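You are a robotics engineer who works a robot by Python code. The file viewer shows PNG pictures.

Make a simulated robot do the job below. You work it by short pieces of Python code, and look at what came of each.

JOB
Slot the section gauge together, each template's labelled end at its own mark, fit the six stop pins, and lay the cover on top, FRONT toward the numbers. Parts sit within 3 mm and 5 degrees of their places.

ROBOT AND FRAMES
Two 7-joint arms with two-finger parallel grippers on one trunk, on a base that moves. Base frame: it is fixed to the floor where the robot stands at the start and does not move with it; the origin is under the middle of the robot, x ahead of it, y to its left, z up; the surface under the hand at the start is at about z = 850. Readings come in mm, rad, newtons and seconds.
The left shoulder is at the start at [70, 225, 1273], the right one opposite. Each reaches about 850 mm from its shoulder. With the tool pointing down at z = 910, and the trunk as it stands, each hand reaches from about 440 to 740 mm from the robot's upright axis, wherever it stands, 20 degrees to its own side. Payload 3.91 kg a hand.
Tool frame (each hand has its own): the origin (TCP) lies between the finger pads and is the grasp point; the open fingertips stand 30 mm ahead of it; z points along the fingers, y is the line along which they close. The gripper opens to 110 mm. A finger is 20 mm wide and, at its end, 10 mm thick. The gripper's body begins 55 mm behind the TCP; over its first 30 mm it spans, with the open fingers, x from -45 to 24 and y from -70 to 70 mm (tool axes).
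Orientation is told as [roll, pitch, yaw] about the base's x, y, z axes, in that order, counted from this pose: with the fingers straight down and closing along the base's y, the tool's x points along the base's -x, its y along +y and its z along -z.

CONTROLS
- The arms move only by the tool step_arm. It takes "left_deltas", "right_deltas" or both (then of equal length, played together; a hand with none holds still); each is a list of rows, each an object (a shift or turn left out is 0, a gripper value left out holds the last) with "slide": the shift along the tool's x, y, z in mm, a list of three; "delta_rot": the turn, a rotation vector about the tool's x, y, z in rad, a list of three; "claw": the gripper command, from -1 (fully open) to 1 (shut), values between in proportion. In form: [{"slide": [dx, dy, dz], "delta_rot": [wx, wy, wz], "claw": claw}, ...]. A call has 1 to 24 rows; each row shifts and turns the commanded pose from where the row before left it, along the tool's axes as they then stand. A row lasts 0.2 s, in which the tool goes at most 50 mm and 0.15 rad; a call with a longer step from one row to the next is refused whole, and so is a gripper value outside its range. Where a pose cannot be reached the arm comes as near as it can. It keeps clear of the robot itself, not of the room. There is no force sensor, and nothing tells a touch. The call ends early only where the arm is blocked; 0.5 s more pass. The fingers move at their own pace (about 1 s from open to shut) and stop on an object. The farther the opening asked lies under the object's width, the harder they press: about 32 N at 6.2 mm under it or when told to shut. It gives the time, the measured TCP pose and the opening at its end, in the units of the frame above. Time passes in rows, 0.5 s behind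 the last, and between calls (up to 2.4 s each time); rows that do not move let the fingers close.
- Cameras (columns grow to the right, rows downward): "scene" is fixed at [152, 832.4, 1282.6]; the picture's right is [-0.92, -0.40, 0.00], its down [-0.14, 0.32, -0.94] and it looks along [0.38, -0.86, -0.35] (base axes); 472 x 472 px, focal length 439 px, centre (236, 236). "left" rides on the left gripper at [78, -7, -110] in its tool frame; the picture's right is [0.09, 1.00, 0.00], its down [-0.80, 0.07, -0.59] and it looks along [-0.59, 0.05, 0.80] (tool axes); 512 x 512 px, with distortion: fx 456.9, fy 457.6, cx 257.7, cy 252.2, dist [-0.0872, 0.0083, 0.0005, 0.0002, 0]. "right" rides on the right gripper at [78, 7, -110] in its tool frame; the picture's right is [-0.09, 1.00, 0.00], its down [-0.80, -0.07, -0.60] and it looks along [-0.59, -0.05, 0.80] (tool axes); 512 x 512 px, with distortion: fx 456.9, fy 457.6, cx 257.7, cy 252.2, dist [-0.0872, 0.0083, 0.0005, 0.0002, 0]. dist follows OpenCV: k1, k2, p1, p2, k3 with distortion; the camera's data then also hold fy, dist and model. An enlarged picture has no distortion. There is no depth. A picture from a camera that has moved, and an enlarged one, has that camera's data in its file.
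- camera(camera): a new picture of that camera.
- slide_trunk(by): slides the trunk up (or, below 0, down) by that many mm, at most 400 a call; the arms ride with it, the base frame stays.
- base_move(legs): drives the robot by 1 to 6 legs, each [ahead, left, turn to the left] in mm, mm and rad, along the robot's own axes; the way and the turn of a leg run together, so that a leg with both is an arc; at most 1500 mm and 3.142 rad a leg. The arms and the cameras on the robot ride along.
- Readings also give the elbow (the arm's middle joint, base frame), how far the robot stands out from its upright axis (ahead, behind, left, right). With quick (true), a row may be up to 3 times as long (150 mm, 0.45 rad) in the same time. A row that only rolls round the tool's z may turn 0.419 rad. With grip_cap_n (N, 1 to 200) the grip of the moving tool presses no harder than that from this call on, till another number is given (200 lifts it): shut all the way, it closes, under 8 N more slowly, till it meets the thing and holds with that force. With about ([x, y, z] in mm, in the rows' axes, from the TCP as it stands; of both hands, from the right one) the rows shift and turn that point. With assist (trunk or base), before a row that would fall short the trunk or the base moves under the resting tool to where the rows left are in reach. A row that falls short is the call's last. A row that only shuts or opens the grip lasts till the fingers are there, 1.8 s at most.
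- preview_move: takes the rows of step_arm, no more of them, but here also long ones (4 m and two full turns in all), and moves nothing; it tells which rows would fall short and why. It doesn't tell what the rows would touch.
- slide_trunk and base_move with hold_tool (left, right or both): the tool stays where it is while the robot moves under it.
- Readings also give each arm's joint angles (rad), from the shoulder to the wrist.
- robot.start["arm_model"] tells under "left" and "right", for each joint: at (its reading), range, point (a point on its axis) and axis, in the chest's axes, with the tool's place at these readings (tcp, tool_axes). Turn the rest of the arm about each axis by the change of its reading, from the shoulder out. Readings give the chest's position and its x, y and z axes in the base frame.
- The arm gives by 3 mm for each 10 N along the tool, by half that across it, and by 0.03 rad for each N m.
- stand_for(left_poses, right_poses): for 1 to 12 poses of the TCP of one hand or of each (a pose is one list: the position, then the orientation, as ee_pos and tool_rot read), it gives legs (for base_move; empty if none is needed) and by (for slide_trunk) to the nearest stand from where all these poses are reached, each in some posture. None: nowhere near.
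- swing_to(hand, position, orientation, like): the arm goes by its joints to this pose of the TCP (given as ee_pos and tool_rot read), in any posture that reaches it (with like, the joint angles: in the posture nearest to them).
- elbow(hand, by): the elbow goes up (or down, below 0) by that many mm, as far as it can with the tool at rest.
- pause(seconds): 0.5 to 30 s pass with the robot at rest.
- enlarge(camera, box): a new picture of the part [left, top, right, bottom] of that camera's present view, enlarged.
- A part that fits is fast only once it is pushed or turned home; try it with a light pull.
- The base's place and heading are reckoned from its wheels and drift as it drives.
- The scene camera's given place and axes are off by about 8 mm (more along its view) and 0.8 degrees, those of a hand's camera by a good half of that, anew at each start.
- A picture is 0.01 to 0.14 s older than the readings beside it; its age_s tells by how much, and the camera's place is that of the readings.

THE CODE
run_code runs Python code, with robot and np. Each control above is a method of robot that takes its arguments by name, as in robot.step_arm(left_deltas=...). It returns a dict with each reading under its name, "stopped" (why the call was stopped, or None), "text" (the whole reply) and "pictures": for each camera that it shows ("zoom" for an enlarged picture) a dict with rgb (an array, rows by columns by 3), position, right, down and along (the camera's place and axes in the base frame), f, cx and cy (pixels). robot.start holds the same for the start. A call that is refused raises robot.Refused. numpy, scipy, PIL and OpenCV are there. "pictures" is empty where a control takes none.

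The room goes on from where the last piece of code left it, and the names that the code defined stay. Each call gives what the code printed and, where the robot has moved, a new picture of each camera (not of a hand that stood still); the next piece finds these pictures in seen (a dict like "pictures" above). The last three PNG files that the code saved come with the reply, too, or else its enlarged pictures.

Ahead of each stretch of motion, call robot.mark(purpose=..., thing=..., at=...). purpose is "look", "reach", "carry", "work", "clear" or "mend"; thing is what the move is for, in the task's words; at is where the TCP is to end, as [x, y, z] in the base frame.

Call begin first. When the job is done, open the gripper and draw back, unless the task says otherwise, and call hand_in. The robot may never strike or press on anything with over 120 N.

Request:
begin()

```text
The code runs in /workdir/runs/start0.
t: 0.0
left_ee_pos: [368.3, -68.5, 1128.8]
left_tool_rot: [0.0, -0.002, 0.004]
left_width: 109.8
left_joint angles: [2.032, 0.061, -1.62, 1.756, -1.461, 0.443, -3.0]
left_elbow: [340.0, 220.8, 1405.5]
right_ee_pos: [360.4, -405.2, 1105.7]
right_tool_rot: [0.001, 0.002, 0.001]
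right_width: 109.9
right_joint angles: [0.061, 2.073, -0.023, 2.121, -1.328, 0.443, 2.154]
right_elbow: [80.4, -488.7, 1417.1]
trunk travel left (down, up): [-768.0, 172.0]
robot x, y, heading: [-2.2, -0.6, -0.003]
stands out: [414.0, 265.0, 285.0, 571.0]
chest position: [3.9, -2.6, 1272.8]
chest axes: [[1.0, 0.0, -0.0033], [0.0, 1.0, 0.0021], [0.0033, -0.0021, 1.0]]
at 0 s; pictures: scene, right, left
```

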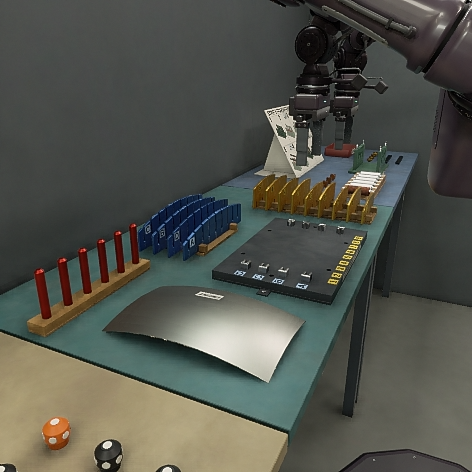

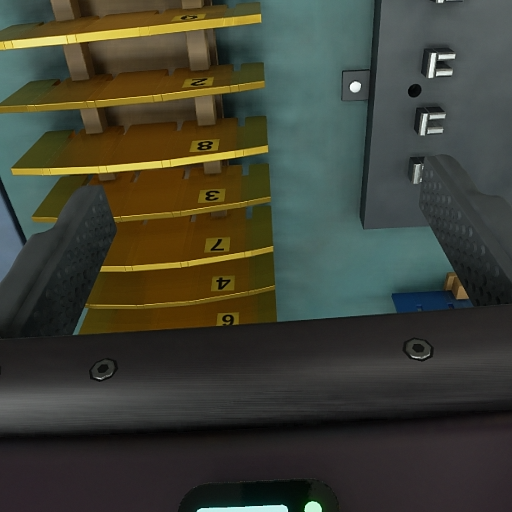

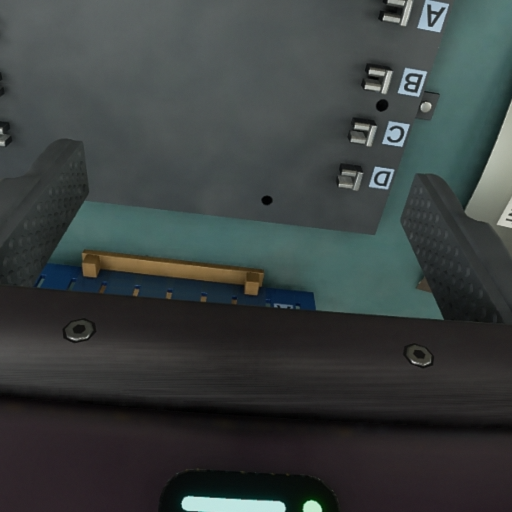

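```python
import json, cv2
from PIL import Image
print(robot.start.keys())
for k,v in robot.start.items():
    if k not in('pictures',): print(k, v)
for c,p in robot.start['pictures'].items():
    print(c,{k:v for k,v in p.items() if k!='rgb'})
def zoom(cam,box,name=None):
    r=robot.enlarge(camera=cam,box=box)
    p=r['pictures']['zoom']
    if name: Image.fromarray(p['rgb']).save(name)
    return p
z1=zoom('scene',[200,200,380,380],'z1.png')
z2=zoom('scene',[120,170,260,310],'z2.png')
z3=zoom('scene',[240,95,400,255],'z3.png')
print({k:v for k,v in z1.items() if k!='rgb'}, z1['rgb'].shape)
```

```text
dict_keys(['stopped', 'text', 't', 'left_ee_pos', 'left_tool_rot', 'left_width', 'left_joint angles', 'left_elbow', 'right_ee_pos', 'right_tool_rot', 'right_width', 'right_joint angles', 'right_elbow', 'trunk travel left (down, up)', 'robot x, y, heading', 'stands out', 'chest position', 'chest axes', 'pictures', 'arm_model'])
stopped None
text t: 0.0
left_ee_pos: [368.3, -68.5, 1128.8]
left_tool_rot: [0.0, -0.002, 0.004]
left_width: 109.8
left_joint angles: [2.032, 0.061, -1.62, 1.756, -1.461, 0.443, -3.0]
left_elbow: [340.0, 220.8, 1405.5]
right_ee_pos: [360.4, -405.2, 1105.7]
right_tool_rot: [0.001, 0.002, 0.001]
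right_width: 109.9
right_joint angles: [0.061, 2.073, -0.023, 2.121, -1.328, 0.443, 2.154]
right_elbow: [80.4, -488.7, 1417.1]
trunk travel left (down, up): [-768.0, 172.0]
robot x, y, heading: [-2.2, -0.6, -0.003]
stands out: [414.0, 265.0, 285.0, 571.0]
chest position: [3.9, -2.6, 1272.8]
chest axes: [[1.0, 0.0, -0.0033], [0.0, 1.0, 0.0021], [0.0033, -0.0021, 1.0]]
t 0.0
left_ee_pos [368.3, -68.5, 1128.8]
left_tool_rot [0.0, -0.002, 0.004]
left_width 109.8
left_joint angles [2.032, 0.061, -1.62, 1.756, -1.461, 0.443, -3.0]
left_elbow [340.0, 220.8, 1405.5]
right_ee_pos [360.4, -405.2, 1105.7]
right_tool_rot [0.001, 0.002, 0.001]
right_width 109.9
right_joint angles [0.061, 2.073, -0.023, 2.121, -1.328, 0.443, 2.154]
right_elbow [80.4, -488.7, 1417.1]
trunk travel left (down, up) [-768.0, 172.0]
robot x, y, heading [-2.2, -0.6, -0.003]
stands out [414.0, 265.0, 285.0, 571.0]
chest position [3.9, -2.6, 1272.8]
chest axes [[1.0, 0.0, -0.0033], [0.0, 1.0, 0.0021], [0.0033, -0.0021, 1.0]]
arm_model {'left': {'at': [2.03191, 0.06144, -1.61967, 1.75598, -1.46084, 0.44401, -3.00109], 'range': [[-1.15192, 2.96706], [-0.40143, 2.56563], [-2.56563, 2.56563], [0.03491, 2.51327], [-1.46608, 1.46608], [-2.00713, 2.00713], [-3.00197, 3.00197]], 'point': [[65.9, 157.7, 0.1], [65.9, 227.7, -0.1], [146.2, 233.3, 40.2], [335.1, 226.4, 133.7], [327.6, -58.6, 115.0], [360.0, -63.2, 47.5], [360.4, -63.4, -7.5]], 'axis': [[0.0, -1.0, 0.0021], [-0.4479, 0.0019, 0.8941], [-0.8924, -0.0623, -0.4469], [0.4447, 0.047, -0.8945], [-0.8913, 0.1224, -0.4366], [0.1372, 0.9905, -0.0025], [-0.0074, 0.0036, 1.0]], 'slides': [False, False, False, False, False, False, False], 'tcp': [361.4, -63.9, -142.4], 'tool_axes': [[-1.0, -0.0029, -0.0074], [-0.0029, 1.0, -0.0036], [0.0074, -0.0036, -1.0]]}, 'right':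 {'at': [0.06056, 2.07258, -0.02251, 2.1204, -1.32767, 0.44314, 2.15461], 'range': [[-1.15192, 2.96706], [-0.40143, 2.56563], [-2.56563, 2.56563], [0.03491, 2.51327], [-1.46608, 1.46608], [-2.00713, 2.00713], [-3.00197, 3.00197]], 'point': [[65.9, -152.3, 0.7], [65.9, -222.3, 0.9], [63.1, -301.1, 44.2], [76.6, -485.3, 146.3], [333.9, -372.6, 94.0], [352.0, -399.6, 26.4], [352.3, -399.8, -28.6]], 'axis': [[0.0, -1.0, 0.0021], [-0.998, -0.0001, -0.0637], [-0.0307, -0.8757, 0.4819], [-0.0334, 0.4827, 0.8751], [0.4956, -0.7524, 0.4339], [0.8343, 0.5512, 0.0028], [0.0054, -0.0032, -1.0]], 'slides': [False, False, False, False, False, False, False], 'tcp': [353.0, -400.2, -163.6], 'tool_axes': [[-1.0, -0.0001, -0.0054], [-0.0001, 1.0, -0.0032], [0.0054, -0.0032, -1.0]]}}
scene {'position': array([ 152. ,  832.4, 1282.6]), 'right': array([-0.9156, -0.4022,  0.    ]), 'down': array([-0.1425,  0.3245, -0.9351]), 'along': array([ 0.3761, -0.8561, -0.3544]), 'f': 438.8, 'cx': 236.0, 'cy': 236.0, 'age_s': 0.09}
right {'position': array([ 282.3, -399.1, 1215.7]), 'right': array([0.0883, 0.9961, 0.0014]), 'down': array([ 0.8007, -0.0719,  0.5948]), 'along': array([ 0.5925, -0.0514, -0.8039]), 'f': 456.9, 'cx': 257.7, 'cy': 252.2, 'fy': 457.6, 'dist': array([-0.0872,  0.0083,  0.0005,  0.0002,  0.    ]), 'model': 'radial', 'age_s': 0.047}
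left {'position': array([ 291. ,  -75.9, 1236.7]), 'right': array([-8.96e-02,  9.96e-01, -6.00e-04]), 'down': array([0.7993, 0.0723, 0.5966]), 'along': array([ 0.5942,  0.0531, -0.8026]), 'f': 456.9, 'cx': 257.7, 'cy': 252.2, 'fy': 457.6, 'dist': array([-0.0872,  0.0083,  0.0005,  0.0002,  0.    ]), 'model': 'radial', 'age_s': 0.049}
{'position': array([ 152. ,  832.4, 1282.6]), 'right': array([-0.9156, -0.4022,  0.    ]), 'down': array([-0.1425,  0.3245, -0.9351]), 'along': array([ 0.3761, -0.8561, -0.3544]), 'f': 1150.6, 'cx': 94.4, 'cy': 94.4, 'age_s': 0.09} (472, 472, 3)
at 0 s; pictures: z1.png, z2.png, z3.png
```

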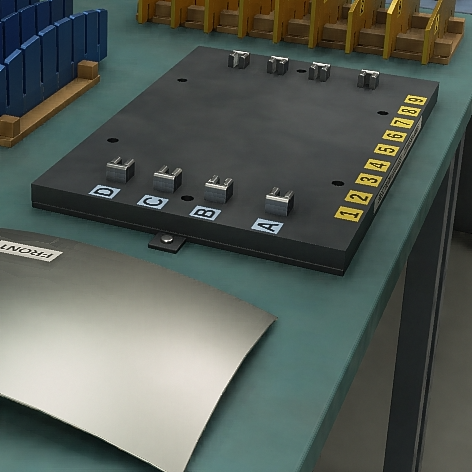

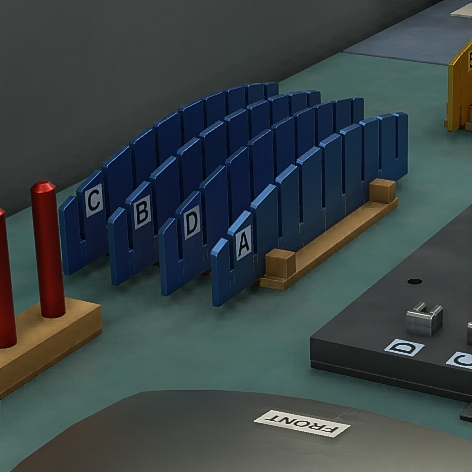

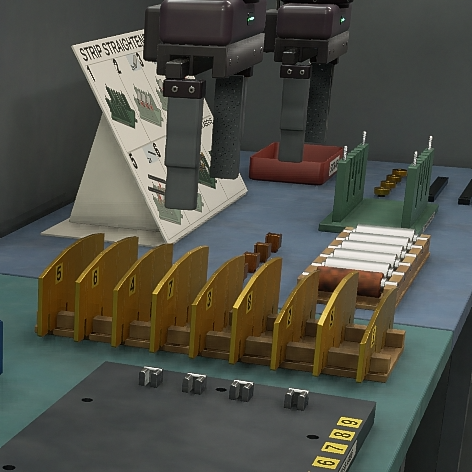

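```python
z1=zoom('scene',[245,160,325,240],'z1.png')
z2=zoom('scene',[305,160,385,240],'z2.png')
z3=zoom('scene',[15,210,165,360],'z3.png')
```

```text
at 0 s; pictures: z1.png, z2.png, z3.png
```

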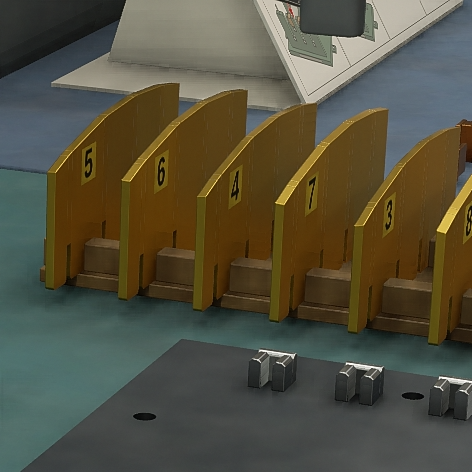

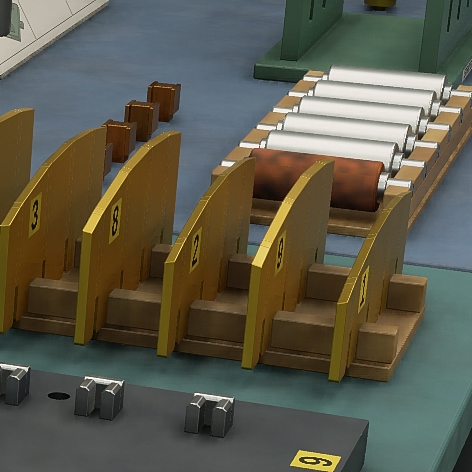

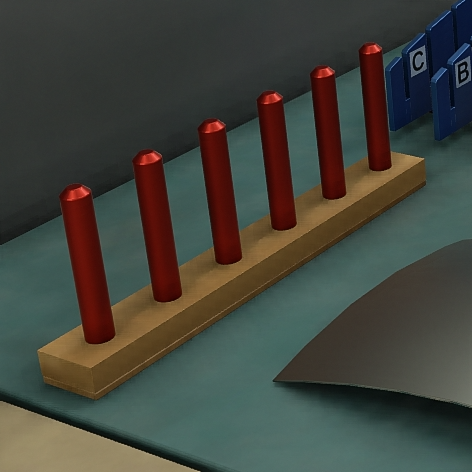

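```python
z1=zoom('right',[0,0,330,330],'z1.png')
z2=zoom('left',[0,130,330,460],'z2.png')
z3=zoom('left',[280,0,512,232],'z3.png')
print(z1['rgb'].shape)
```

```text
(512, 512, 3)
at 0 s; pictures: z1.png, z2.png, z3.png
```

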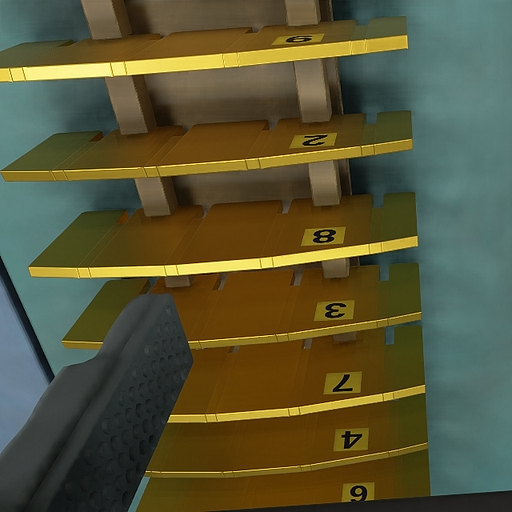

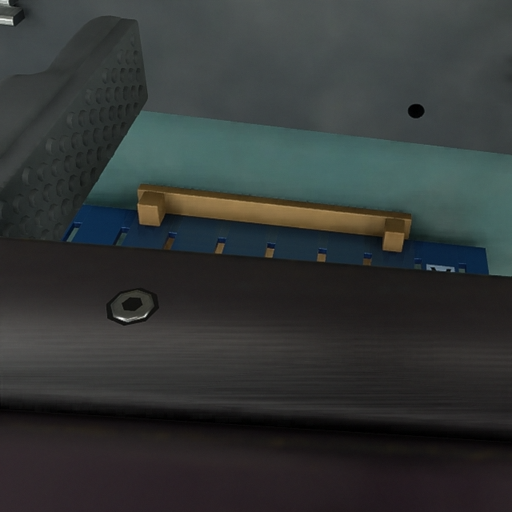

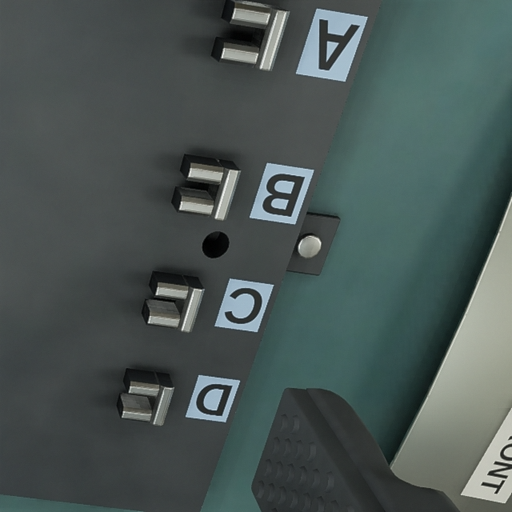

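```python
from scipy.spatial.transform import Rotation as Rot
from scipy.optimize import least_squares
np.set_printoptions(precision=2,suppress=True,linewidth=160)
R0=np.diag([-1.,1.,-1.])
def rpy2R(rpy): return Rot.from_euler('xyz',rpy).as_matrix()@R0
def R2rpy(R): return Rot.from_matrix(R@R0.T).as_euler('xyz')
def camR(p): return np.array([p['right'],p['down'],p['along']]).T
def ray(p,uv):
    uv=np.array(uv,float)
    fy=p.get('fy',p['f'])
    if 'dist' in p and p['dist'] is not None:
        K=np.array([[p['f'],0,p['cx']],[0,fy,p['cy']],[0,0,1]])
        n=cv2.undistortPoints(uv.reshape(1,1,2),K,np.array(p['dist'])).ravel()
    else: n=np.array([(uv[0]-p['cx'])/p['f'],(uv[1]-p['cy'])/fy])
    d=camR(p)@np.array([n[0],n[1],1]); return np.array(p['position'],float),d/np.linalg.norm(d)
def onz(p,uv,z):
    o,d=ray(p,uv); return o+d*(z-o[2])/d[2]
def proj(p,X):
    X=np.atleast_2d(X); c=(X-p['position'])@camR(p); x=c[:,0]/c[:,2]; y=c[:,1]/c[:,2]
    if 'dist' in p and p['dist'] is not None:
        k1,k2,p1,p2,k3=p['dist']; r2=x*x+y*y; s=1+k1*r2+k2*r2*r2
        x,y=x*s+2*p1*x*y+p2*(r2+2*x*x), y*s+p1*(r2+2*y*y)+2*p2*x*y
    return np.c_[p['f']*x+p['cx'],p.get('fy',p['f'])*y+p['cy']]
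def tri(obs):
    A=np.zeros((3,3));b=np.zeros(3);rs=[]
    for p,uv in obs:
        o,d=ray(p,uv);M=np.eye(3)-np.outer(d,d);A+=M;b+=M@o;rs.append((o,M))
    X=np.linalg.solve(A,b); return X,[round(float(np.linalg.norm(M@(X-o))),1) for o,M in rs]
S0=robot.start['pictures']
sc,L0,Rr0=S0['scene'],S0['left'],S0['right']
def crop(p,box,k=4,name=None):
    im=Image.fromarray(p['rgb']).crop(box).resize(((box[2]-box[0])*k,(box[3]-box[1])*k),Image.BICUBIC)
    if name: im.save(name)
    return im
zb=zoom('scene',[205,200,375,370],None)
za=zoom('scene',[205,235,290,320],'z1.png')
zc=zoom('scene',[285,225,370,310],'z2.png')
zd=zoom('scene',[130,185,210,265],'z3.png')
for z in (za,zc,zd): print(z['f'],z['cx'],z['cy'])
```

```text
2436.7 172.1 5.6
2436.7 -272.1 61.1
2588.9 625.4 300.9
at 0 s; pictures: z1.png, z2.png, z3.png
```

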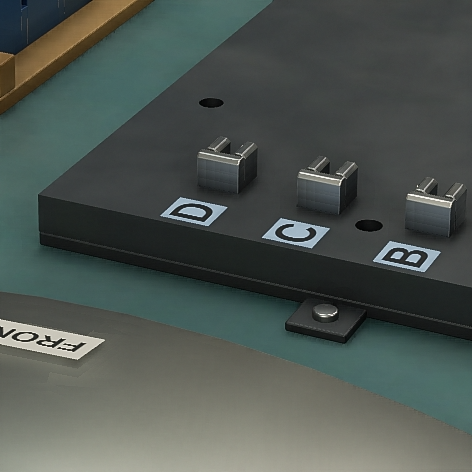

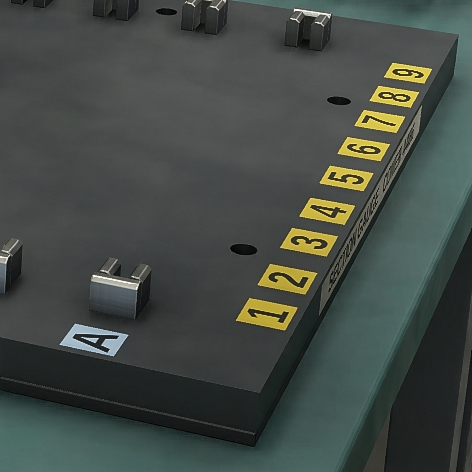

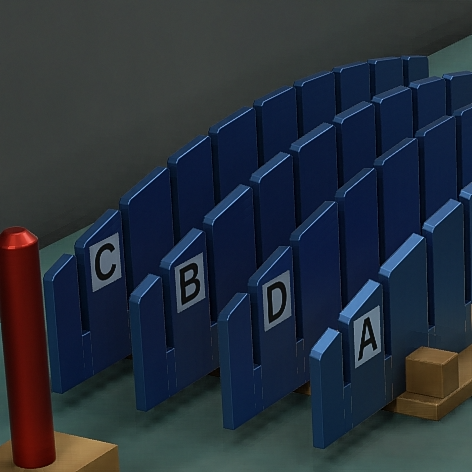

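```python
print('holeBC',tri([(za,(369,226)),(L0,(381.5,105))]))
print('hole back+y',tri([(za,(211,103)),(L0,(266.5,200))]))
print('corner',tri([(za,(38,195)),(L0,(376,234))]))
print('bolt',tri([(za,(324,311)),(L0,(426,106))]))
print('hole far',tri([(zc,(166,12)),(Rr0,(414.5,90.5))]))
for n,p,uv in [('holeBC',za,(369,226)),('holeb',za,(211,103)),('cornerD',za,(38,195)),('cornerA',zc,(260,393)),('corner9',zc,(459,35)),('hole 2/3',zc,(243.5,250)),('hole7/8',zc,(338.5,101)),('holefar',zc,(166,12)),
  ('1',zc,(267,314)),('2',zc,(288,278)),('3',zc,(308,242)),('4',zc,(327,211)),('5',zc,(346,178)),('6',zc,(364,149)),('7',zc,(380,121)),('8',zc,(395,97)),('9',zc,(408,74)),('A',zc,(94,340)),('B',za,(406,256)),('C',za,(296,233)),('D',za,(194,212))]:
    print(n,onz(p,uv,872))
for n,p,uv in [('holeBC',L0,(381.5,105)),('holeb',L0,(266.5,200)),('corner',L0,(376,234)),('A',L0,(434,15)),('B',L0,(412,82)),('C',L0,(396,133)),('D',L0,(382,178)),('holefar',Rr0,(414.5,90.5)),('cornerR',Rr0,(362,228))]:
    print(n,onz(p,uv,872))
z1=zoom('scene',[95,270,315,400],'z1.png')
z2=zoom('scene',[190,190,270,270],'z2.png')
z3=zoom('right',[330,0,512,240],'z3.png')
```

```text
holeBC (array([411.7 ,  36.56, 873.86]), [8.3, 8.3])
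hole back+y (array([511.7 , -47.53, 872.52]), [9.7, 9.7])
corner (array([539.19,  63.59, 872.07]), [8.9, 8.9])
bolt (array([413.34,  79.87, 858.19]), [8.5, 8.5])
hole far (array([ 401.65, -289.86,  877.39]), [8.0, 8.0])
holeBC [422.53  28.7  872.  ]
holeb [524.88 -57.96 872.  ]
cornerD [551.38  54.87 872.  ]
cornerA [285.6   65.58 872.  ]
corner9 [ 274.7  -336.33  872.  ]
hole 2/3 [316.78 -48.69 872.  ]
hole7/8 [ 312.29 -224.41  872.  ]
holefar [ 414.29 -311.64  872.  ]
1 [296.38   3.47 872.  ]
2 [295.51 -30.45 872.  ]
3 [294.94 -66.42 872.  ]
4 [293.76 -99.62 872.  ]
5 [ 292.9  -136.92  872.  ]
6 [ 291.58 -171.95  872.  ]
7 [ 290.79 -207.47  872.  ]
8 [ 289.55 -239.81  872.  ]
9 [ 288.88 -272.1   872.  ]
A [349.75  49.88 872.  ]
B [401.34  47.32 872.  ]
C [446.    45.66 872.  ]
D [488.92  44.33 872.  ]
holeBC [403.64  35.08 872.  ]
holeb [500.91 -49.08 872.  ]
corner [528.73  60.7  872.  ]
A [332.31  58.23 872.  ]
B [382.69  55.01 872.  ]
C [425.95  53.12 872.  ]
D [468.73  51.54 872.  ]
holefar [ 395.07 -289.75  872.  ]
cornerR [ 516.94 -324.66  872.  ]
at 0 s; pictures: z1.png, z2.png, z3.png
```

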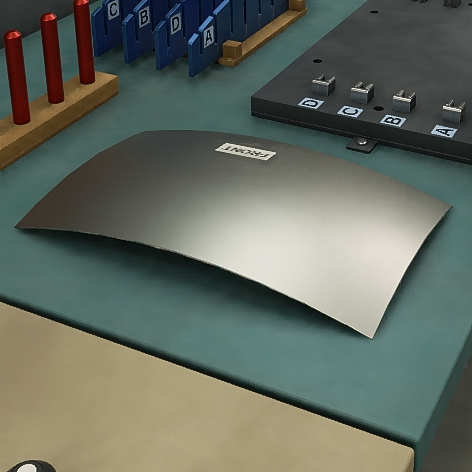

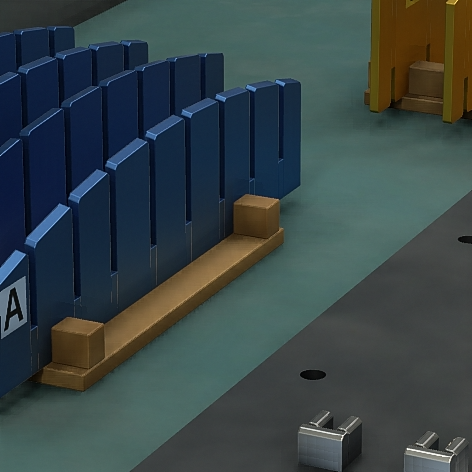

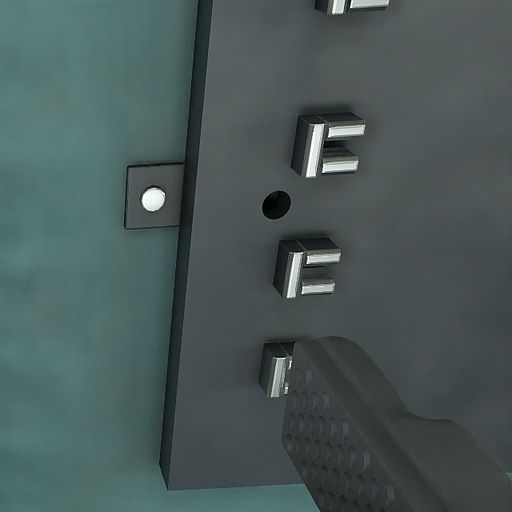

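```python
AM=robot.start['arm_model']
def fk(hand,q,chest=None,full=False):
    m=AM[hand]; T=np.eye(4); pts=[];axs=[]
    for i in range(7):
        a=np.array(m['axis'][i]);a=a/np.linalg.norm(a);p=np.array(m['point'][i])
        pts.append(T[:3,:3]@p+T[:3,3]); axs.append(T[:3,:3]@a)
        R=Rot.from_rotvec(a*(q[i]-m['at'][i])).as_matrix()
        Ti=np.eye(4);Ti[:3,:3]=R;Ti[:3,3]=p-R@p;T=T@Ti
    P=T[:3,:3]@np.array(m['tcp'])+T[:3,3]; R=T[:3,:3]@np.array(m['tool_axes']).T
    if chest is None: chest=CH
    cp,cR=chest
    if full: return cp+cR@P,cR@R,[cp+cR@p for p in pts],[cR@a for a in axs]
    return cp+cR@P,cR@R
CH=(np.array(robot.start['chest position']),np.array(robot.start['chest axes']).T)
for h in('left','right'):
    P,R=fk(h,robot.start[h+'_joint angles']);print(P,R2rpy(R))
    P,R,pts,axs=fk(h,np.zeros(7),full=True);print(P,np.array(pts),np.array(axs))
# rough places from the scene camera
zz=z1
for n,uv in [('cov',(14,226)),('cov',(373,338)),('cov',(452,207)),('edge',(415,443)),('edge',(471,330)),('edge',(0,298))]:
    print(n,onz(zz,uv,850))
for n,uv in [('pinblock',(27,331)),('pinblock',(45,337)),('pinblock',(150,270)),('Yrack',(374,224)),('y5',(253,209))]:
    print(n,onz(sc,uv,850))
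for n,uv in [('A',(319,447)),('D',(229,429)),('B',(143,411)),('C',(60,393))]:
    print(n,onz(zd,uv,858))
print('A far',onz(z2,(300,184),858))
```

```text
[ 364.96  -66.19 1128.95] [-0.   -0.01  0.  ]
[ 69.89 225.   423.15] [[  69.8   155.1  1273.01]
 [  69.75  225.1  1273.04]
 [  69.83  225.09 1183.02]
 [  89.87  225.04  973.08]
 [  69.85  225.04  688.07]
 [  69.88  224.99  613.06]
 [  69.89  225.    558.05]] [[ 0. -1.  0.]
 [ 1.  0. -0.]
 [ 0.  0.  1.]
 [-0. -1.  0.]
 [ 1. -0.  0.]
 [ 0. -1. -0.]
 [-0. -0.  1.]]
[ 356.13 -402.53 1107.19] [-0. -0.  0.]
[  69.56 -224.84  422.93] [[  69.8  -154.9  1272.96]
 [  69.81 -224.9  1273.02]
 [  69.75 -224.85 1183.06]
 [  89.69 -224.84  972.96]
 [  69.61 -224.88  687.94]
 [  69.64 -224.91  612.93]
 [  69.61 -224.89  557.93]] [[ 0. -1.  0.]
 [-1.  0.  0.]
 [-0. -0. -1.]
 [-0. -1.  0.]
 [-1.  0.  0.]
 [-0. -1. -0.]
 [-0.  0. -1.]]
cov [639.59 315.97 850.  ]
cov [320.67 327.68 850.  ]
cov [315.61 141.66 850.  ]
edge [266.01 406.19 850.  ]
edge [260.91 292.28 850.  ]
edge [585.85 396.13 850.  ]
pinblock [759.01 370.72 850.  ]
pinblock [715.38 371.92 850.  ]
pinblock [703.83  70.15 850.  ]
Yrack [ 273.09 -471.95  850.  ]
y5 [ 661.15 -466.95  850.  ]
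A [648.81   8.39 858.  ]
D [691.66   7.44 858.  ]
B [734.39   5.8  858.  ]
C [777.39   3.59 858.  ]
A far [ 639.68 -313.83  858.  ]
at 0 s; pictures: none, as the robot has not moved
```

```python
for h in('left','right'):
    P,R=fk(h,np.zeros(7));print(h,R2rpy(R))
def ik(hand,P,R,chest,q0=None,n=8,margin=0.08,seed=0):
    rg=np.array(AM[hand]['range']);lo=rg[:,0]+margin;hi=rg[:,1]-margin;mid=rg.mean(1);sp=(rg[:,1]-rg[:,0])/2
    rs=np.random.RandomState(seed);best=None
    for k in range(n):
        s=np.clip(q0,lo+1e-3,hi-1e-3) if (q0 is not None and k==0) else lo+(hi-lo)*rs.rand(7)
        def f(q):
            p,r=fk(hand,q,chest)
            return np.r_[p-P,200*Rot.from_matrix(r@R.T).as_rotvec(),0.7*((q-mid)/sp)**3]
        o=least_squares(f,s,bounds=(lo,hi),max_nfev=60)
        if best is None or o.cost<best.cost:best=o
    return best.x,np.linalg.norm(best.fun[:6])
def chest_at(dx,dy=0,dz=0,th=0): return (np.array([3.9+dx,-2.6+dy,1272.8+dz]),Rot.from_euler('z',th).as_matrix())
def yawR(deg): return rpy2R([0,0,np.radians(deg)])
import time
t=time.time()
tests=[('right',[765,-145,935],90),('right',[335,-130,950],90),('right',[335,-130,1080],90),('right',[275,-545,935],90),('right',[620,-545,935],90),('right',[400,10,950],180),('right',[400,-265,950],180),('right',[400,10,1060],180),('left',[725,100,950],180),('left',[725,350,950],180),('left',[300,-40,960],180),('left',[300,-215,960],180),('left',[395,-290,960],180)]
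for dx,dz in[(90,0)]:
    print('stand',dx,dz)
    for h,P,y in tests:
        q,e=ik(h,np.array(P,float),yawR(y),chest_at(dx,0,dz),n=4);_,_,pts,_=fk(h,q,chest_at(dx,0,dz),True)
        print(h,P,y,round(e,1),q,pts[3])
print(time.time()-t)
print(robot.stand_for(right_poses=[list(P)+[0,0,np.radians(y)] for h,P,y in tests if h=='right'],left_poses=[list(P)+[0,0,np.radians(y)] for h,P,y in tests if h=='left']))
```

```text
left [ 0. -0.  0.]
right [ 0.  0. -0.]
stand 90 0
right [765, -145, 935] 90 5.1 [ 1.52 -0.14  2.49  0.31  1.1   0.83  2.73] [ 457.32 -194.47 1242.79]
right [335, -130, 950] 90 12.5 [ 1.56  0.66 -1.87  2.43 -1.39 -0.19  1.75] [ 407.64 -394.99 1266.53]
right [335, -130, 1080] 90 41.4 [-1.07  2.49  1.4   2.43 -1.39  0.5   1.77] [ 380.43 -392.11 1391.18]
right [275, -545, 935] 90 0.0 [ 0.56  2.16 -1.37  2.05 -0.74  0.15  0.01] [  81.89 -484.44 1404.08]
right [620, -545, 935] 90 0.0 [ 1.61  0.92 -2.06  0.81 -1.25  0.33 -0.07] [ 355.15 -453.48 1273.83]
right [400, 10, 950] 180 103.0 [-0.59 -0.32 -0.84  2.22  1.39 -0.94  2.14] [  16.89 -116.47 1032.37]
right [400, -265, 950] 180 0.0 [-0.77  2.18  0.35  2.39 -0.91 -0.04 -0.43] [ 296.88 -466.25 1389.42]
right [400, 10, 1060] 180 74.7 [-1.07  2.49  1.3   2.39 -1.02  0.25  0.23] [ 381.11 -392.46 1389.39]
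left [725, 100, 950] 180 0.0 [ 0.9  -0.17 -0.4   0.81  1.01 -1.81  2.52] [ 401.93  166.63 1104.49]
left [725, 350, 950] 180 0.0 [ 0.87  0.18 -0.11  0.86  0.91 -1.82  2.18] [ 399.06  275.81 1097.98]
left [300, -40, 960] 180 0.0 [ 1.89 -0.13 -1.92  2.2  -1.07  0.04  0.71] [ 441.86  168.37 1359.84]
left [300, -215, 960] 180 40.9 [ 1.4  -0.32 -1.65  1.66 -1.39 -0.16  0.39] [ 434.04  111.27 1225.88]
left [395, -290, 960] 180 71.3 [ 1.31 -0.32 -1.55  1.35 -1.33 -0.26  0.03] [ 428.92  111.16 1202.4 ]
12.01026177406311
{'stopped': None, 'text': 'legs: None\nby: None', 'legs': None, 'by': None, 'pictures': {}}
at 0 s; pictures: scene
```

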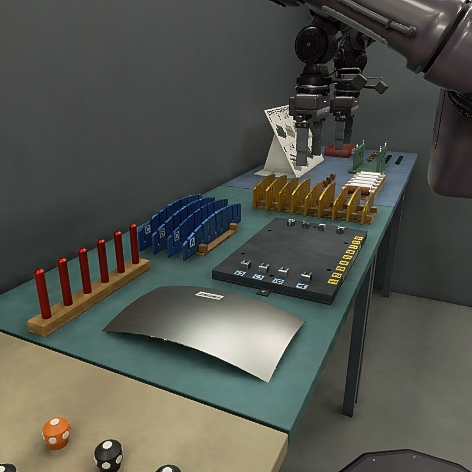

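```python
def poses(lst): return [list(map(float,P))+[0,0,float(np.radians(y))] for P,y in lst]
for yb in (90,-90):
  blue=[([765,-145,935],yb),([765,-145,1010],yb),([635,-140,935],yb),([335,-130,950],yb),([335,-130,1010],yb),([470,-130,950],yb)]
  print('blue R',yb,robot.stand_for(right_poses=poses(blue))['text'])
  print('blue L',yb,robot.stand_for(left_poses=poses(blue))['text'])
for y0 in (-90,90):
  yel=[([275,-545,935],y0),([275,-545,1060],y0),([630,-545,935],y0),([630,-545,1060],y0),([400,10,950],y0+90),([400,10,1060],y0+90),([400,-265,950],y0+90),([400,-265,1060],y0+90)]
  print('yel R',y0,robot.stand_for(right_poses=poses(yel))['text'])
pins=[([725,100,950],0),([725,350,950],0),([725,350,1060],0),([300,-40,960],0),([300,-215,960],0),([395,-290,960],0),([500,-215,960],0),([395,-290,1060],0)]
print('pins L',robot.stand_for(left_poses=poses(pins))['text'])
print('pins R',robot.stand_for(right_poses=poses(pins))['text'])
```

```text
blue R 90 legs: [[75.0, 150.0, 0.0], [0.0, 0.0, 1.047]]
by: 0.0
blue L 90 legs: [[150.0, 0.0, 0.0], [0.0, 0.0, -0.524]]
by: -100.0
blue R -90 legs: [[75.0, 150.0, 0.0], [0.0, 0.0, 1.047]]
by: 0.0
blue L -90 legs: [[150.0, 0.0, 0.0], [0.0, 0.0, -0.524]]
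by: 0.0
yel R -90 legs: [[75.0, 75.0, 0.0], [0.0, 0.0, 0.262]]
by: -100.0
yel R 90 legs: [[-75.0, -225.0, 0.0], [0.0, 0.0, 0.524]]
by: 0.0
pins L legs: [[150.0, -75.0, 0.0], [0.0, 0.0, -0.262]]
by: 100.0
pins R legs: [[75.0, 150.0, 0.0], [0.0, 0.0, 1.047]]
by: 100.0
at 0 s; pictures: scene
```

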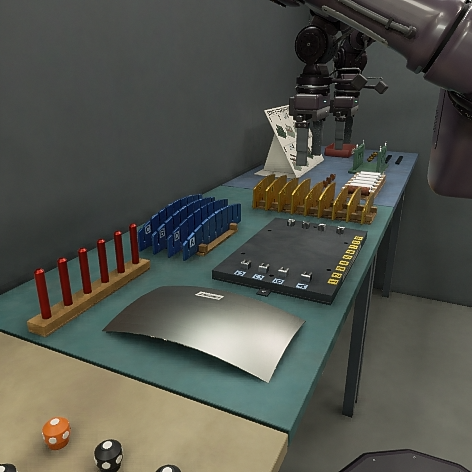

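```python
print('leg',onz(sc,(348,416),0),'leg2',onz(sc,(385,298),0))
o,d=ray(sc,(428,160))
for y in(150,100,0,-100): print('trunk front',o+d*(y-o[1])/d[1])
o,d=ray(sc,(440,196))
for y in(150,100,0,-100): print('trunk bottom',o+d*(y-o[1])/d[1])
for z in (200,300,400): print('base',onz(sc,(338,471),z),onz(sc,(390,448),z))
# fast IK
class Arm:
    def __init__(s,h):
        m=AM[h];s.h=h
        I=(np.zeros(3),np.eye(3))
        P,R,pts,axs=fk(h,np.zeros(7),I,True);s.P0=P;s.R0=R;s.pts=np.array(pts);s.ax=np.array(axs)
        s.K=[np.array([[0,-a[2],a[1]],[a[2],0,-a[0]],[-a[1],a[0],0]]) for a in s.ax];s.K2=[k@k for k in s.K]
        s.rg=np.array(m['range'])
    def fk(s,q):
        R=np.eye(3);t=np.zeros(3);pts=np.zeros((7,3));ax=np.zeros((7,3));I=np.eye(3)
        for i in range(7):
            pts[i]=R@s.pts[i]+t;ax[i]=R@s.ax[i]
            Ri=I+np.sin(q[i])*s.K[i]+(1-np.cos(q[i]))*s.K2[i]
            t=t+R@(s.pts[i]-Ri@s.pts[i]);R=R@Ri
        return R@s.P0+t,R@s.R0,pts,ax
    def ik(s,P,R,q,it=40,null=0.25):
        q=np.array(q,float);lo,hi=s.rg.T
        for k in range(it):
            p,r,pts,ax=s.fk(q)
            w=cv2.Rodrigues(R@r.T)[0].ravel()
            e=np.r_[(P-p)/300,w];J=np.vstack([np.cross(ax,p-pts).T/300,ax.T])
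            n=np.linalg.norm(e)
            if n>0.5:e*=0.5/n
            dl=np.maximum(q-lo,1e-3);dh=np.maximum(hi-q,1e-3)
            g=np.clip(0.05*(1/dl**2-1/dh**2),-1,1)
            Wi=np.clip(np.minimum(dl,dh)/0.1,0.05,1)
            JW=J*Wi;Ji=JW.T@np.linalg.inv(JW@J.T+1e-4*np.eye(6))
            dq=Ji@e+(np.eye(7)-Ji@J)@g*null*(k<it-6)
            m=np.abs(dq).max()
            if m>0.5:dq*=0.5/m
            q=np.clip(q+dq,lo,hi)
        p,r,pts,ax=s.fk(q)
        err=np.linalg.norm(np.r_[P-p,300*cv2.Rodrigues(R@r.T)[0].ravel()])
        return q,err,min((q-lo).min(),(hi-q).min()),pts
ARM={h:Arm(h) for h in('left','right')}
def tochest(P,R,st):
    cp,cR=chest_at(*st);return cR.T@(np.array(P,float)-cp),cR.T@R
qdown={'right':np.array([0.2,0.3,0,1.4,0,-1.6,0]),'left':np.array([0.2,0.3,0,1.4,0,-1.6,0])}
def evalstand(h,lst,st,q0=None,verbose=False):
    q=qdown[h] if q0 is None else q0;worst=9
    for P,y in lst:
        p,r=tochest(P,yawR(y) if np.isscalar(y) else y,st)
        q,e,m,pts=ARM[h].ik(p,r,q,it=22)
        if e>2:m=-e/100
        worst=min(worst,m)
        if verbose:print(P,y if np.isscalar(y) else '',round(e,1),round(m,2),q,'elbow',pts[3],'wrist',pts[5])
        elif worst<-0.2:break
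    return worst
blue=lambda yb:[([635,-140,935],yb),([765,-145,935],yb),([765,-145,1010],yb),([335,-130,1010],yb),([335,-130,950],yb),([470,-130,950],yb)]
t=time.time();res=[]
for dx in(50,100,150,200):
  for dy in(0,100,200):
    for dz in(0,80,160):
      for th in (0,0.4):
        for yb in(90,-90):
          res.append((evalstand('right',blue(yb),(dx,dy,dz,th)),dx,dy,dz,th,yb))
res.sort(reverse=True);print(time.time()-t)
for r in res[:20]:print(r)
```

```text
leg [ 297.9  -602.55    0.  ] leg2 [  270.8  -1663.66     0.  ]
trunk front [ 152.1   150.   1161.93]
trunk front [ 152.1   100.   1153.09]
trunk front [ 152.12    0.   1135.41]
trunk front [ 152.13 -100.   1117.72]
trunk bottom [ 128.73  150.   1111.37]
trunk bottom [ 127.03  100.   1098.82]
trunk bottom [ 123.62    0.   1073.73]
trunk bottom [ 120.21 -100.   1048.64]
base [ 262.07 -149.7   200.  ] [ 133.09 -296.26  200.  ]
base [251.9  -58.98 300.  ] [ 134.83 -192.    300.  ]
base [241.74  31.73 400.  ] [136.58 -87.75 400.  ]
9.874626636505127
(np.float64(0.11064074462066564), 150, 0, 160, 0, 90)
(np.float64(0.10991481725895502), 50, 0, 160, 0.4, -90)
(np.float64(0.10343544691117579), 150, 0, 160, 0, -90)
(np.float64(0.08677237022855966), 50, 0, 160, 0.4, 90)
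(np.float64(0.06966185809615322), 150, 100, 160, 0, -90)
(np.float64(0.06171476311745039), 100, 100, 160, 0.4, 90)
(np.float64(0.05239642183184756), 200, 0, 160, 0, -90)
(np.float64(0.05208242151012055), 200, 0, 160, 0, 90)
(np.float64(0.05057643066307049), 100, 0, 160, 0.4, -90)
(np.float64(0.044761163943494886), 100, 100, 160, 0.4, -90)
(np.float64(0.04249430787425812), 150, 100, 160, 0, 90)
(np.float64(0.03545838081086927), 100, 0, 160, 0.4, 90)
(np.float64(0.03152653420914037), 150, 200, 160, 0, -90)
(np.float64(0.025487209030541802), 50, 200, 80, 0.4, 90)
(np.float64(0.022471388387825808), 50, 200, 80, 0.4, -90)
(np.float64(0.016765122967080437), 200, 100, 160, 0, 90)
(np.float64(0.016655810452064213), 200, 100, 160, 0, -90)
(np.float64(0.014615001804072936), 150, 0, 160, 0.4, 90)
(np.float64(0.014136215577662536), 100, 200, 80, 0, -90)
(np.float64(0.01375784453214246), 150, 0, 160, 0.4, -90)
at 0 s; pictures: none, as the robot has not moved
```

```python
def mosaic(cam,box,n,m=None):
    """stitch enlarged tiles into one undistorted picture"""
    l,t,r,b=box;m=m or n;w=(r-l)/n;h=(b-t)/m;tiles=[]
    for j in range(m):
        for i in range(n):
            bx=[l+i*w,t+j*h,l+(i+1)*w,t+(j+1)*h]
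            tiles.append(zoom(cam,[float(x) for x in bx]))
    return tiles
t=time.time()
T=mosaic('right',[0,0,512,384],4,3);print(time.time()-t)
for p in T: print(p['rgb'].shape,p['f'],p['cx'],p['cy'],p.get('fy'),p['position'],p['along'],list(p.keys()))
```

```text
7.986020088195801
(512, 512, 3) 1647.1 986.1 964.8 None [ 282.3 -399.1 1215.7] [ 0.59 -0.05 -0.8 ] ['position', 'right', 'down', 'along', 'f', 'cx', 'cy', 'age_s', 'rgb']
(512, 512, 3) 1716.3 511.7 980.9 None [ 282.3 -399.1 1215.7] [ 0.59 -0.05 -0.8 ] ['position', 'right', 'down', 'along', 'f', 'cx', 'cy', 'age_s', 'rgb']
(512, 512, 3) 1718.5 13.4 981.5 None [ 282.3 -399.1 1215.7] [ 0.59 -0.05 -0.8 ] ['position', 'right', 'down', 'along', 'f', 'cx', 'cy', 'age_s', 'rgb']
(512, 512, 3) 1653.2 -463.1 966.5 None [ 282.3 -399.1 1215.7] [ 0.59 -0.05 -0.8 ] ['position', 'right', 'down', 'along', 'f', 'cx', 'cy', 'age_s', 'rgb']
(512, 512, 3) 1711.9 1001.5 490.0 None [ 282.3 -399.1 1215.7] [ 0.59 -0.05 -0.8 ] ['position', 'right', 'down', 'along', 'f', 'cx', 'cy', 'age_s', 'rgb']
(512, 512, 3) 1802.3 518.8 496.5 None [ 282.3 -399.1 1215.7] [ 0.59 -0.05 -0.8 ] ['position', 'right', 'down', 'along', 'f', 'cx', 'cy', 'age_s', 'rgb']
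(512, 512, 3) 1803.5 6.8 496.5 None [ 282.3 -399.1 1215.7] [ 0.59 -0.05 -0.8 ] ['position', 'right', 'down', 'along', 'f', 'cx', 'cy', 'age_s', 'rgb']
(512, 512, 3) 1717.4 -477.9 490.2 None [ 282.3 -399.1 1215.7] [ 0.59 -0.05 -0.8 ] ['position', 'right', 'down', 'along', 'f', 'cx', 'cy', 'age_s', 'rgb']
(512, 512, 3) 1710.9 1001.2 -6.6 None [ 282.3 -399.1 1215.7] [ 0.59 -0.05 -0.8 ] ['position', 'right', 'down', 'along', 'f', 'cx', 'cy', 'age_s', 'rgb']
(512, 512, 3) 1801.1 518.8 -14.7 None [ 282.3 -399.1 1215.7] [ 0.59 -0.05 -0.8 ] ['position', 'right', 'down', 'along', 'f', 'cx', 'cy', 'age_s', 'rgb']
(512, 512, 3) 1802.3 6.8 -14.7 None [ 282.3 -399.1 1215.7] [ 0.59 -0.05 -0.8 ] ['position', 'right', 'down', 'along', 'f', 'cx', 'cy', 'age_s', 'rgb']
(512, 512, 3) 1716.3 -477.5 -7.1 None [ 282.3 -399.1 1215.7] [ 0.59 -0.05 -0.8 ] ['position', 'right', 'down', 'along', 'f', 'cx', 'cy', 'age_s', 'rgb']
at 0 s; pictures: 038_zoom.png, 039_zoom.png, 040_zoom.png
```

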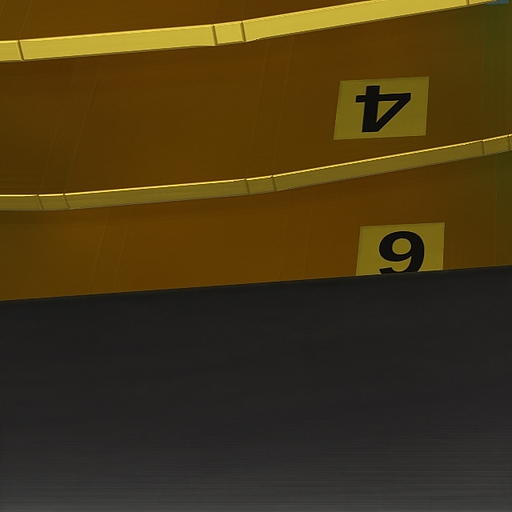

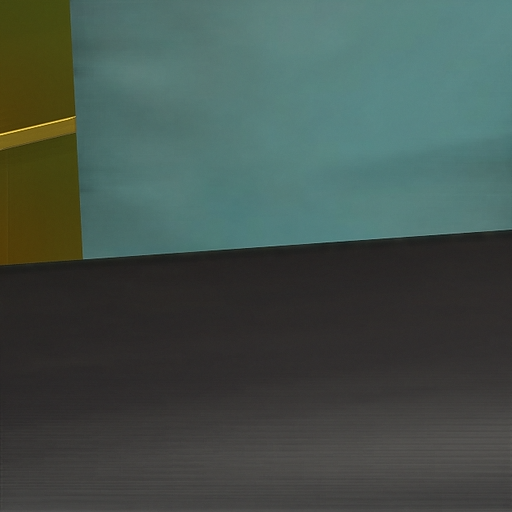

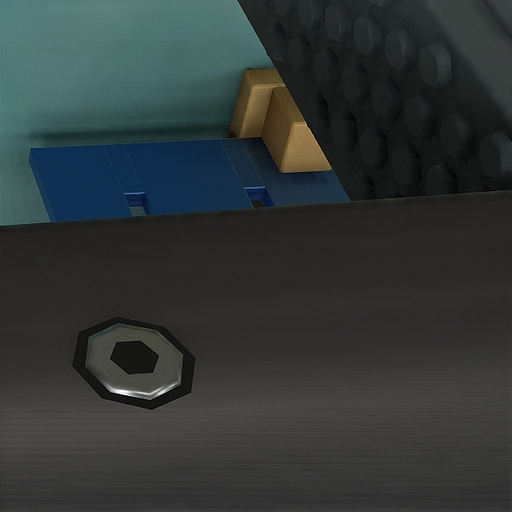

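```python
import pickle,os
def stitch(tiles,F):
    ext=[]
    for p in tiles:
        h,w=p['rgb'].shape[:2]
        ext.append([(-0.5-p['cx'])/p['f'],(-0.5-p['cy'])/p['f'],(w-0.5-p['cx'])/p['f'],(h-0.5-p['cy'])/p['f']])
    ext=np.array(ext);x0,y0=ext[:,0].min(),ext[:,1].min();x1,y1=ext[:,2].max(),ext[:,3].max()
    W=int((x1-x0)*F);H=int((y1-y0)*F);cx=-x0*F;cy=-y0*F
    acc=np.zeros((H,W,3),np.float32);ws=np.zeros((H,W),np.float32)
    for p in tiles:
        s=F/p['f'];M=np.array([[s,0,cx-s*p['cx']],[0,s,cy-s*p['cy']]])
        h,w=p['rgb'].shape[:2];a=np.minimum(np.arange(w)+1,w-np.arange(w));b=np.minimum(np.arange(h)+1,h-np.arange(h))
        wt=np.minimum(np.minimum.outer(b,a),20).astype(np.float32)**2
        im=cv2.warpAffine(p['rgb'].astype(np.float32),M,(W,H),flags=cv2.INTER_LINEAR,borderMode=cv2.BORDER_REPLICATE)
        wv=cv2.warpAffine(wt,M,(W,H),flags=cv2.INTER_LINEAR)
        acc+=im*wv[...,None];ws+=wv
    out={k:tiles[0][k] for k in('position','right','down','along')}
    out.update(rgb=(acc/np.maximum(ws,1e-6)[...,None]).clip(0,255).astype(np.uint8),f=F,cx=cx,cy=cy)
    return out
V={}
ST=robot.start; STAND=0
def big(cam,name,box=None,k=4):
    N=472 if cam=='scene' else 512
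    if box is None: box=[0,0,512,350]
    l,t,r,b=box;s=N/k;tiles=[]
    nx=max(1,int(np.ceil((r-l-6)/(s-6))));ny=max(1,int(np.ceil((b-t-6)/(s-6))))
    for y in np.linspace(t,max(t,b-s),ny):
        for x in np.linspace(l,max(l,r-s),nx):
            x=min(x,N-s);y=min(y,N-s)
            tiles.append(zoom(cam,[int(round(x)),int(round(y)),int(round(x)+int(s)),int(round(y)+int(s))]))
    p=stitch(tiles,(438.8 if cam=='scene' else 456.9)*k)
    p['cam']=cam;p['stand']=STAND;p['name']=name
    if cam!='scene':
        p['tcp']=np.array(ST[cam+'_ee_pos']);p['R']=rpy2R(ST[cam+'_tool_rot']);p['width']=ST[cam+'_width']
    V[name]=p;pickle.dump(p,open(name+'.pkl','wb'));return p
def show(p,box=None,name='v.png',size=1000,pts=None,gain=1,lines=None):
    H,W=p['rgb'].shape[:2]
    if box is None: box=[0,0,W,H]
    l,t,r,b=[int(x) for x in box];s=size/max(r-l,b-t)
    M=np.array([[s,0,-s*l],[0,s,-s*t]],float)
    src=p['rgb']
    if s<0.8: src=cv2.GaussianBlur(src,(0,0),0.4/s)
    im=cv2.warpAffine(src,M,(int((r-l)*s),int((b-t)*s)),flags=cv2.INTER_CUBIC)
    if gain!=1: im=(255*(im/255.)**(1/gain)).astype(np.uint8)
    st=[x for x in(10,20,50,100,200,500) if x*s>=60][0]
    for x in range(-(-l//st)*st,r,st):
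        u=int(round((x-l)*s));cv2.line(im,(u,0),(u,8),(255,255,255),1);cv2.putText(im,str(x),(u+2,20),0,0.4,(255,255,255),1)
    for y in range(-(-t//st)*st,b,st):
        v=int(round((y-t)*s));cv2.line(im,(0,v),(8,v),(255,255,255),1);cv2.putText(im,str(y),(10,v+4),0,0.4,(255,255,255),1)
    if pts is not None:
        for u,v in pts: cv2.circle(im,(int((u-l)*s*16),int((v-t)*s*16)),40,(255,0,255),1,cv2.LINE_AA,4)
    if lines is not None:
        for ln in lines: cv2.polylines(im,[((np.array(ln)-[l,t])*s*16).astype(np.int32)],False,(255,0,255),1,cv2.LINE_AA,4)
    Image.fromarray(im).save(name);return s
big('left','L0');big('right','R0');big('scene','S0',[10,160,400,400],k=6)
for n in('L0','R0','S0'):
    print(V[n]['rgb'].shape,show(V[n],name=n+'.png',size=1400))
```

```text
(1481, 2172, 3) 0.6445672191528545
(1481, 2172, 3) 0.6445672191528545
(1434, 2334, 3) 0.5998286203941731
at 0 s; pictures: L0.png, R0.png, S0.png
```

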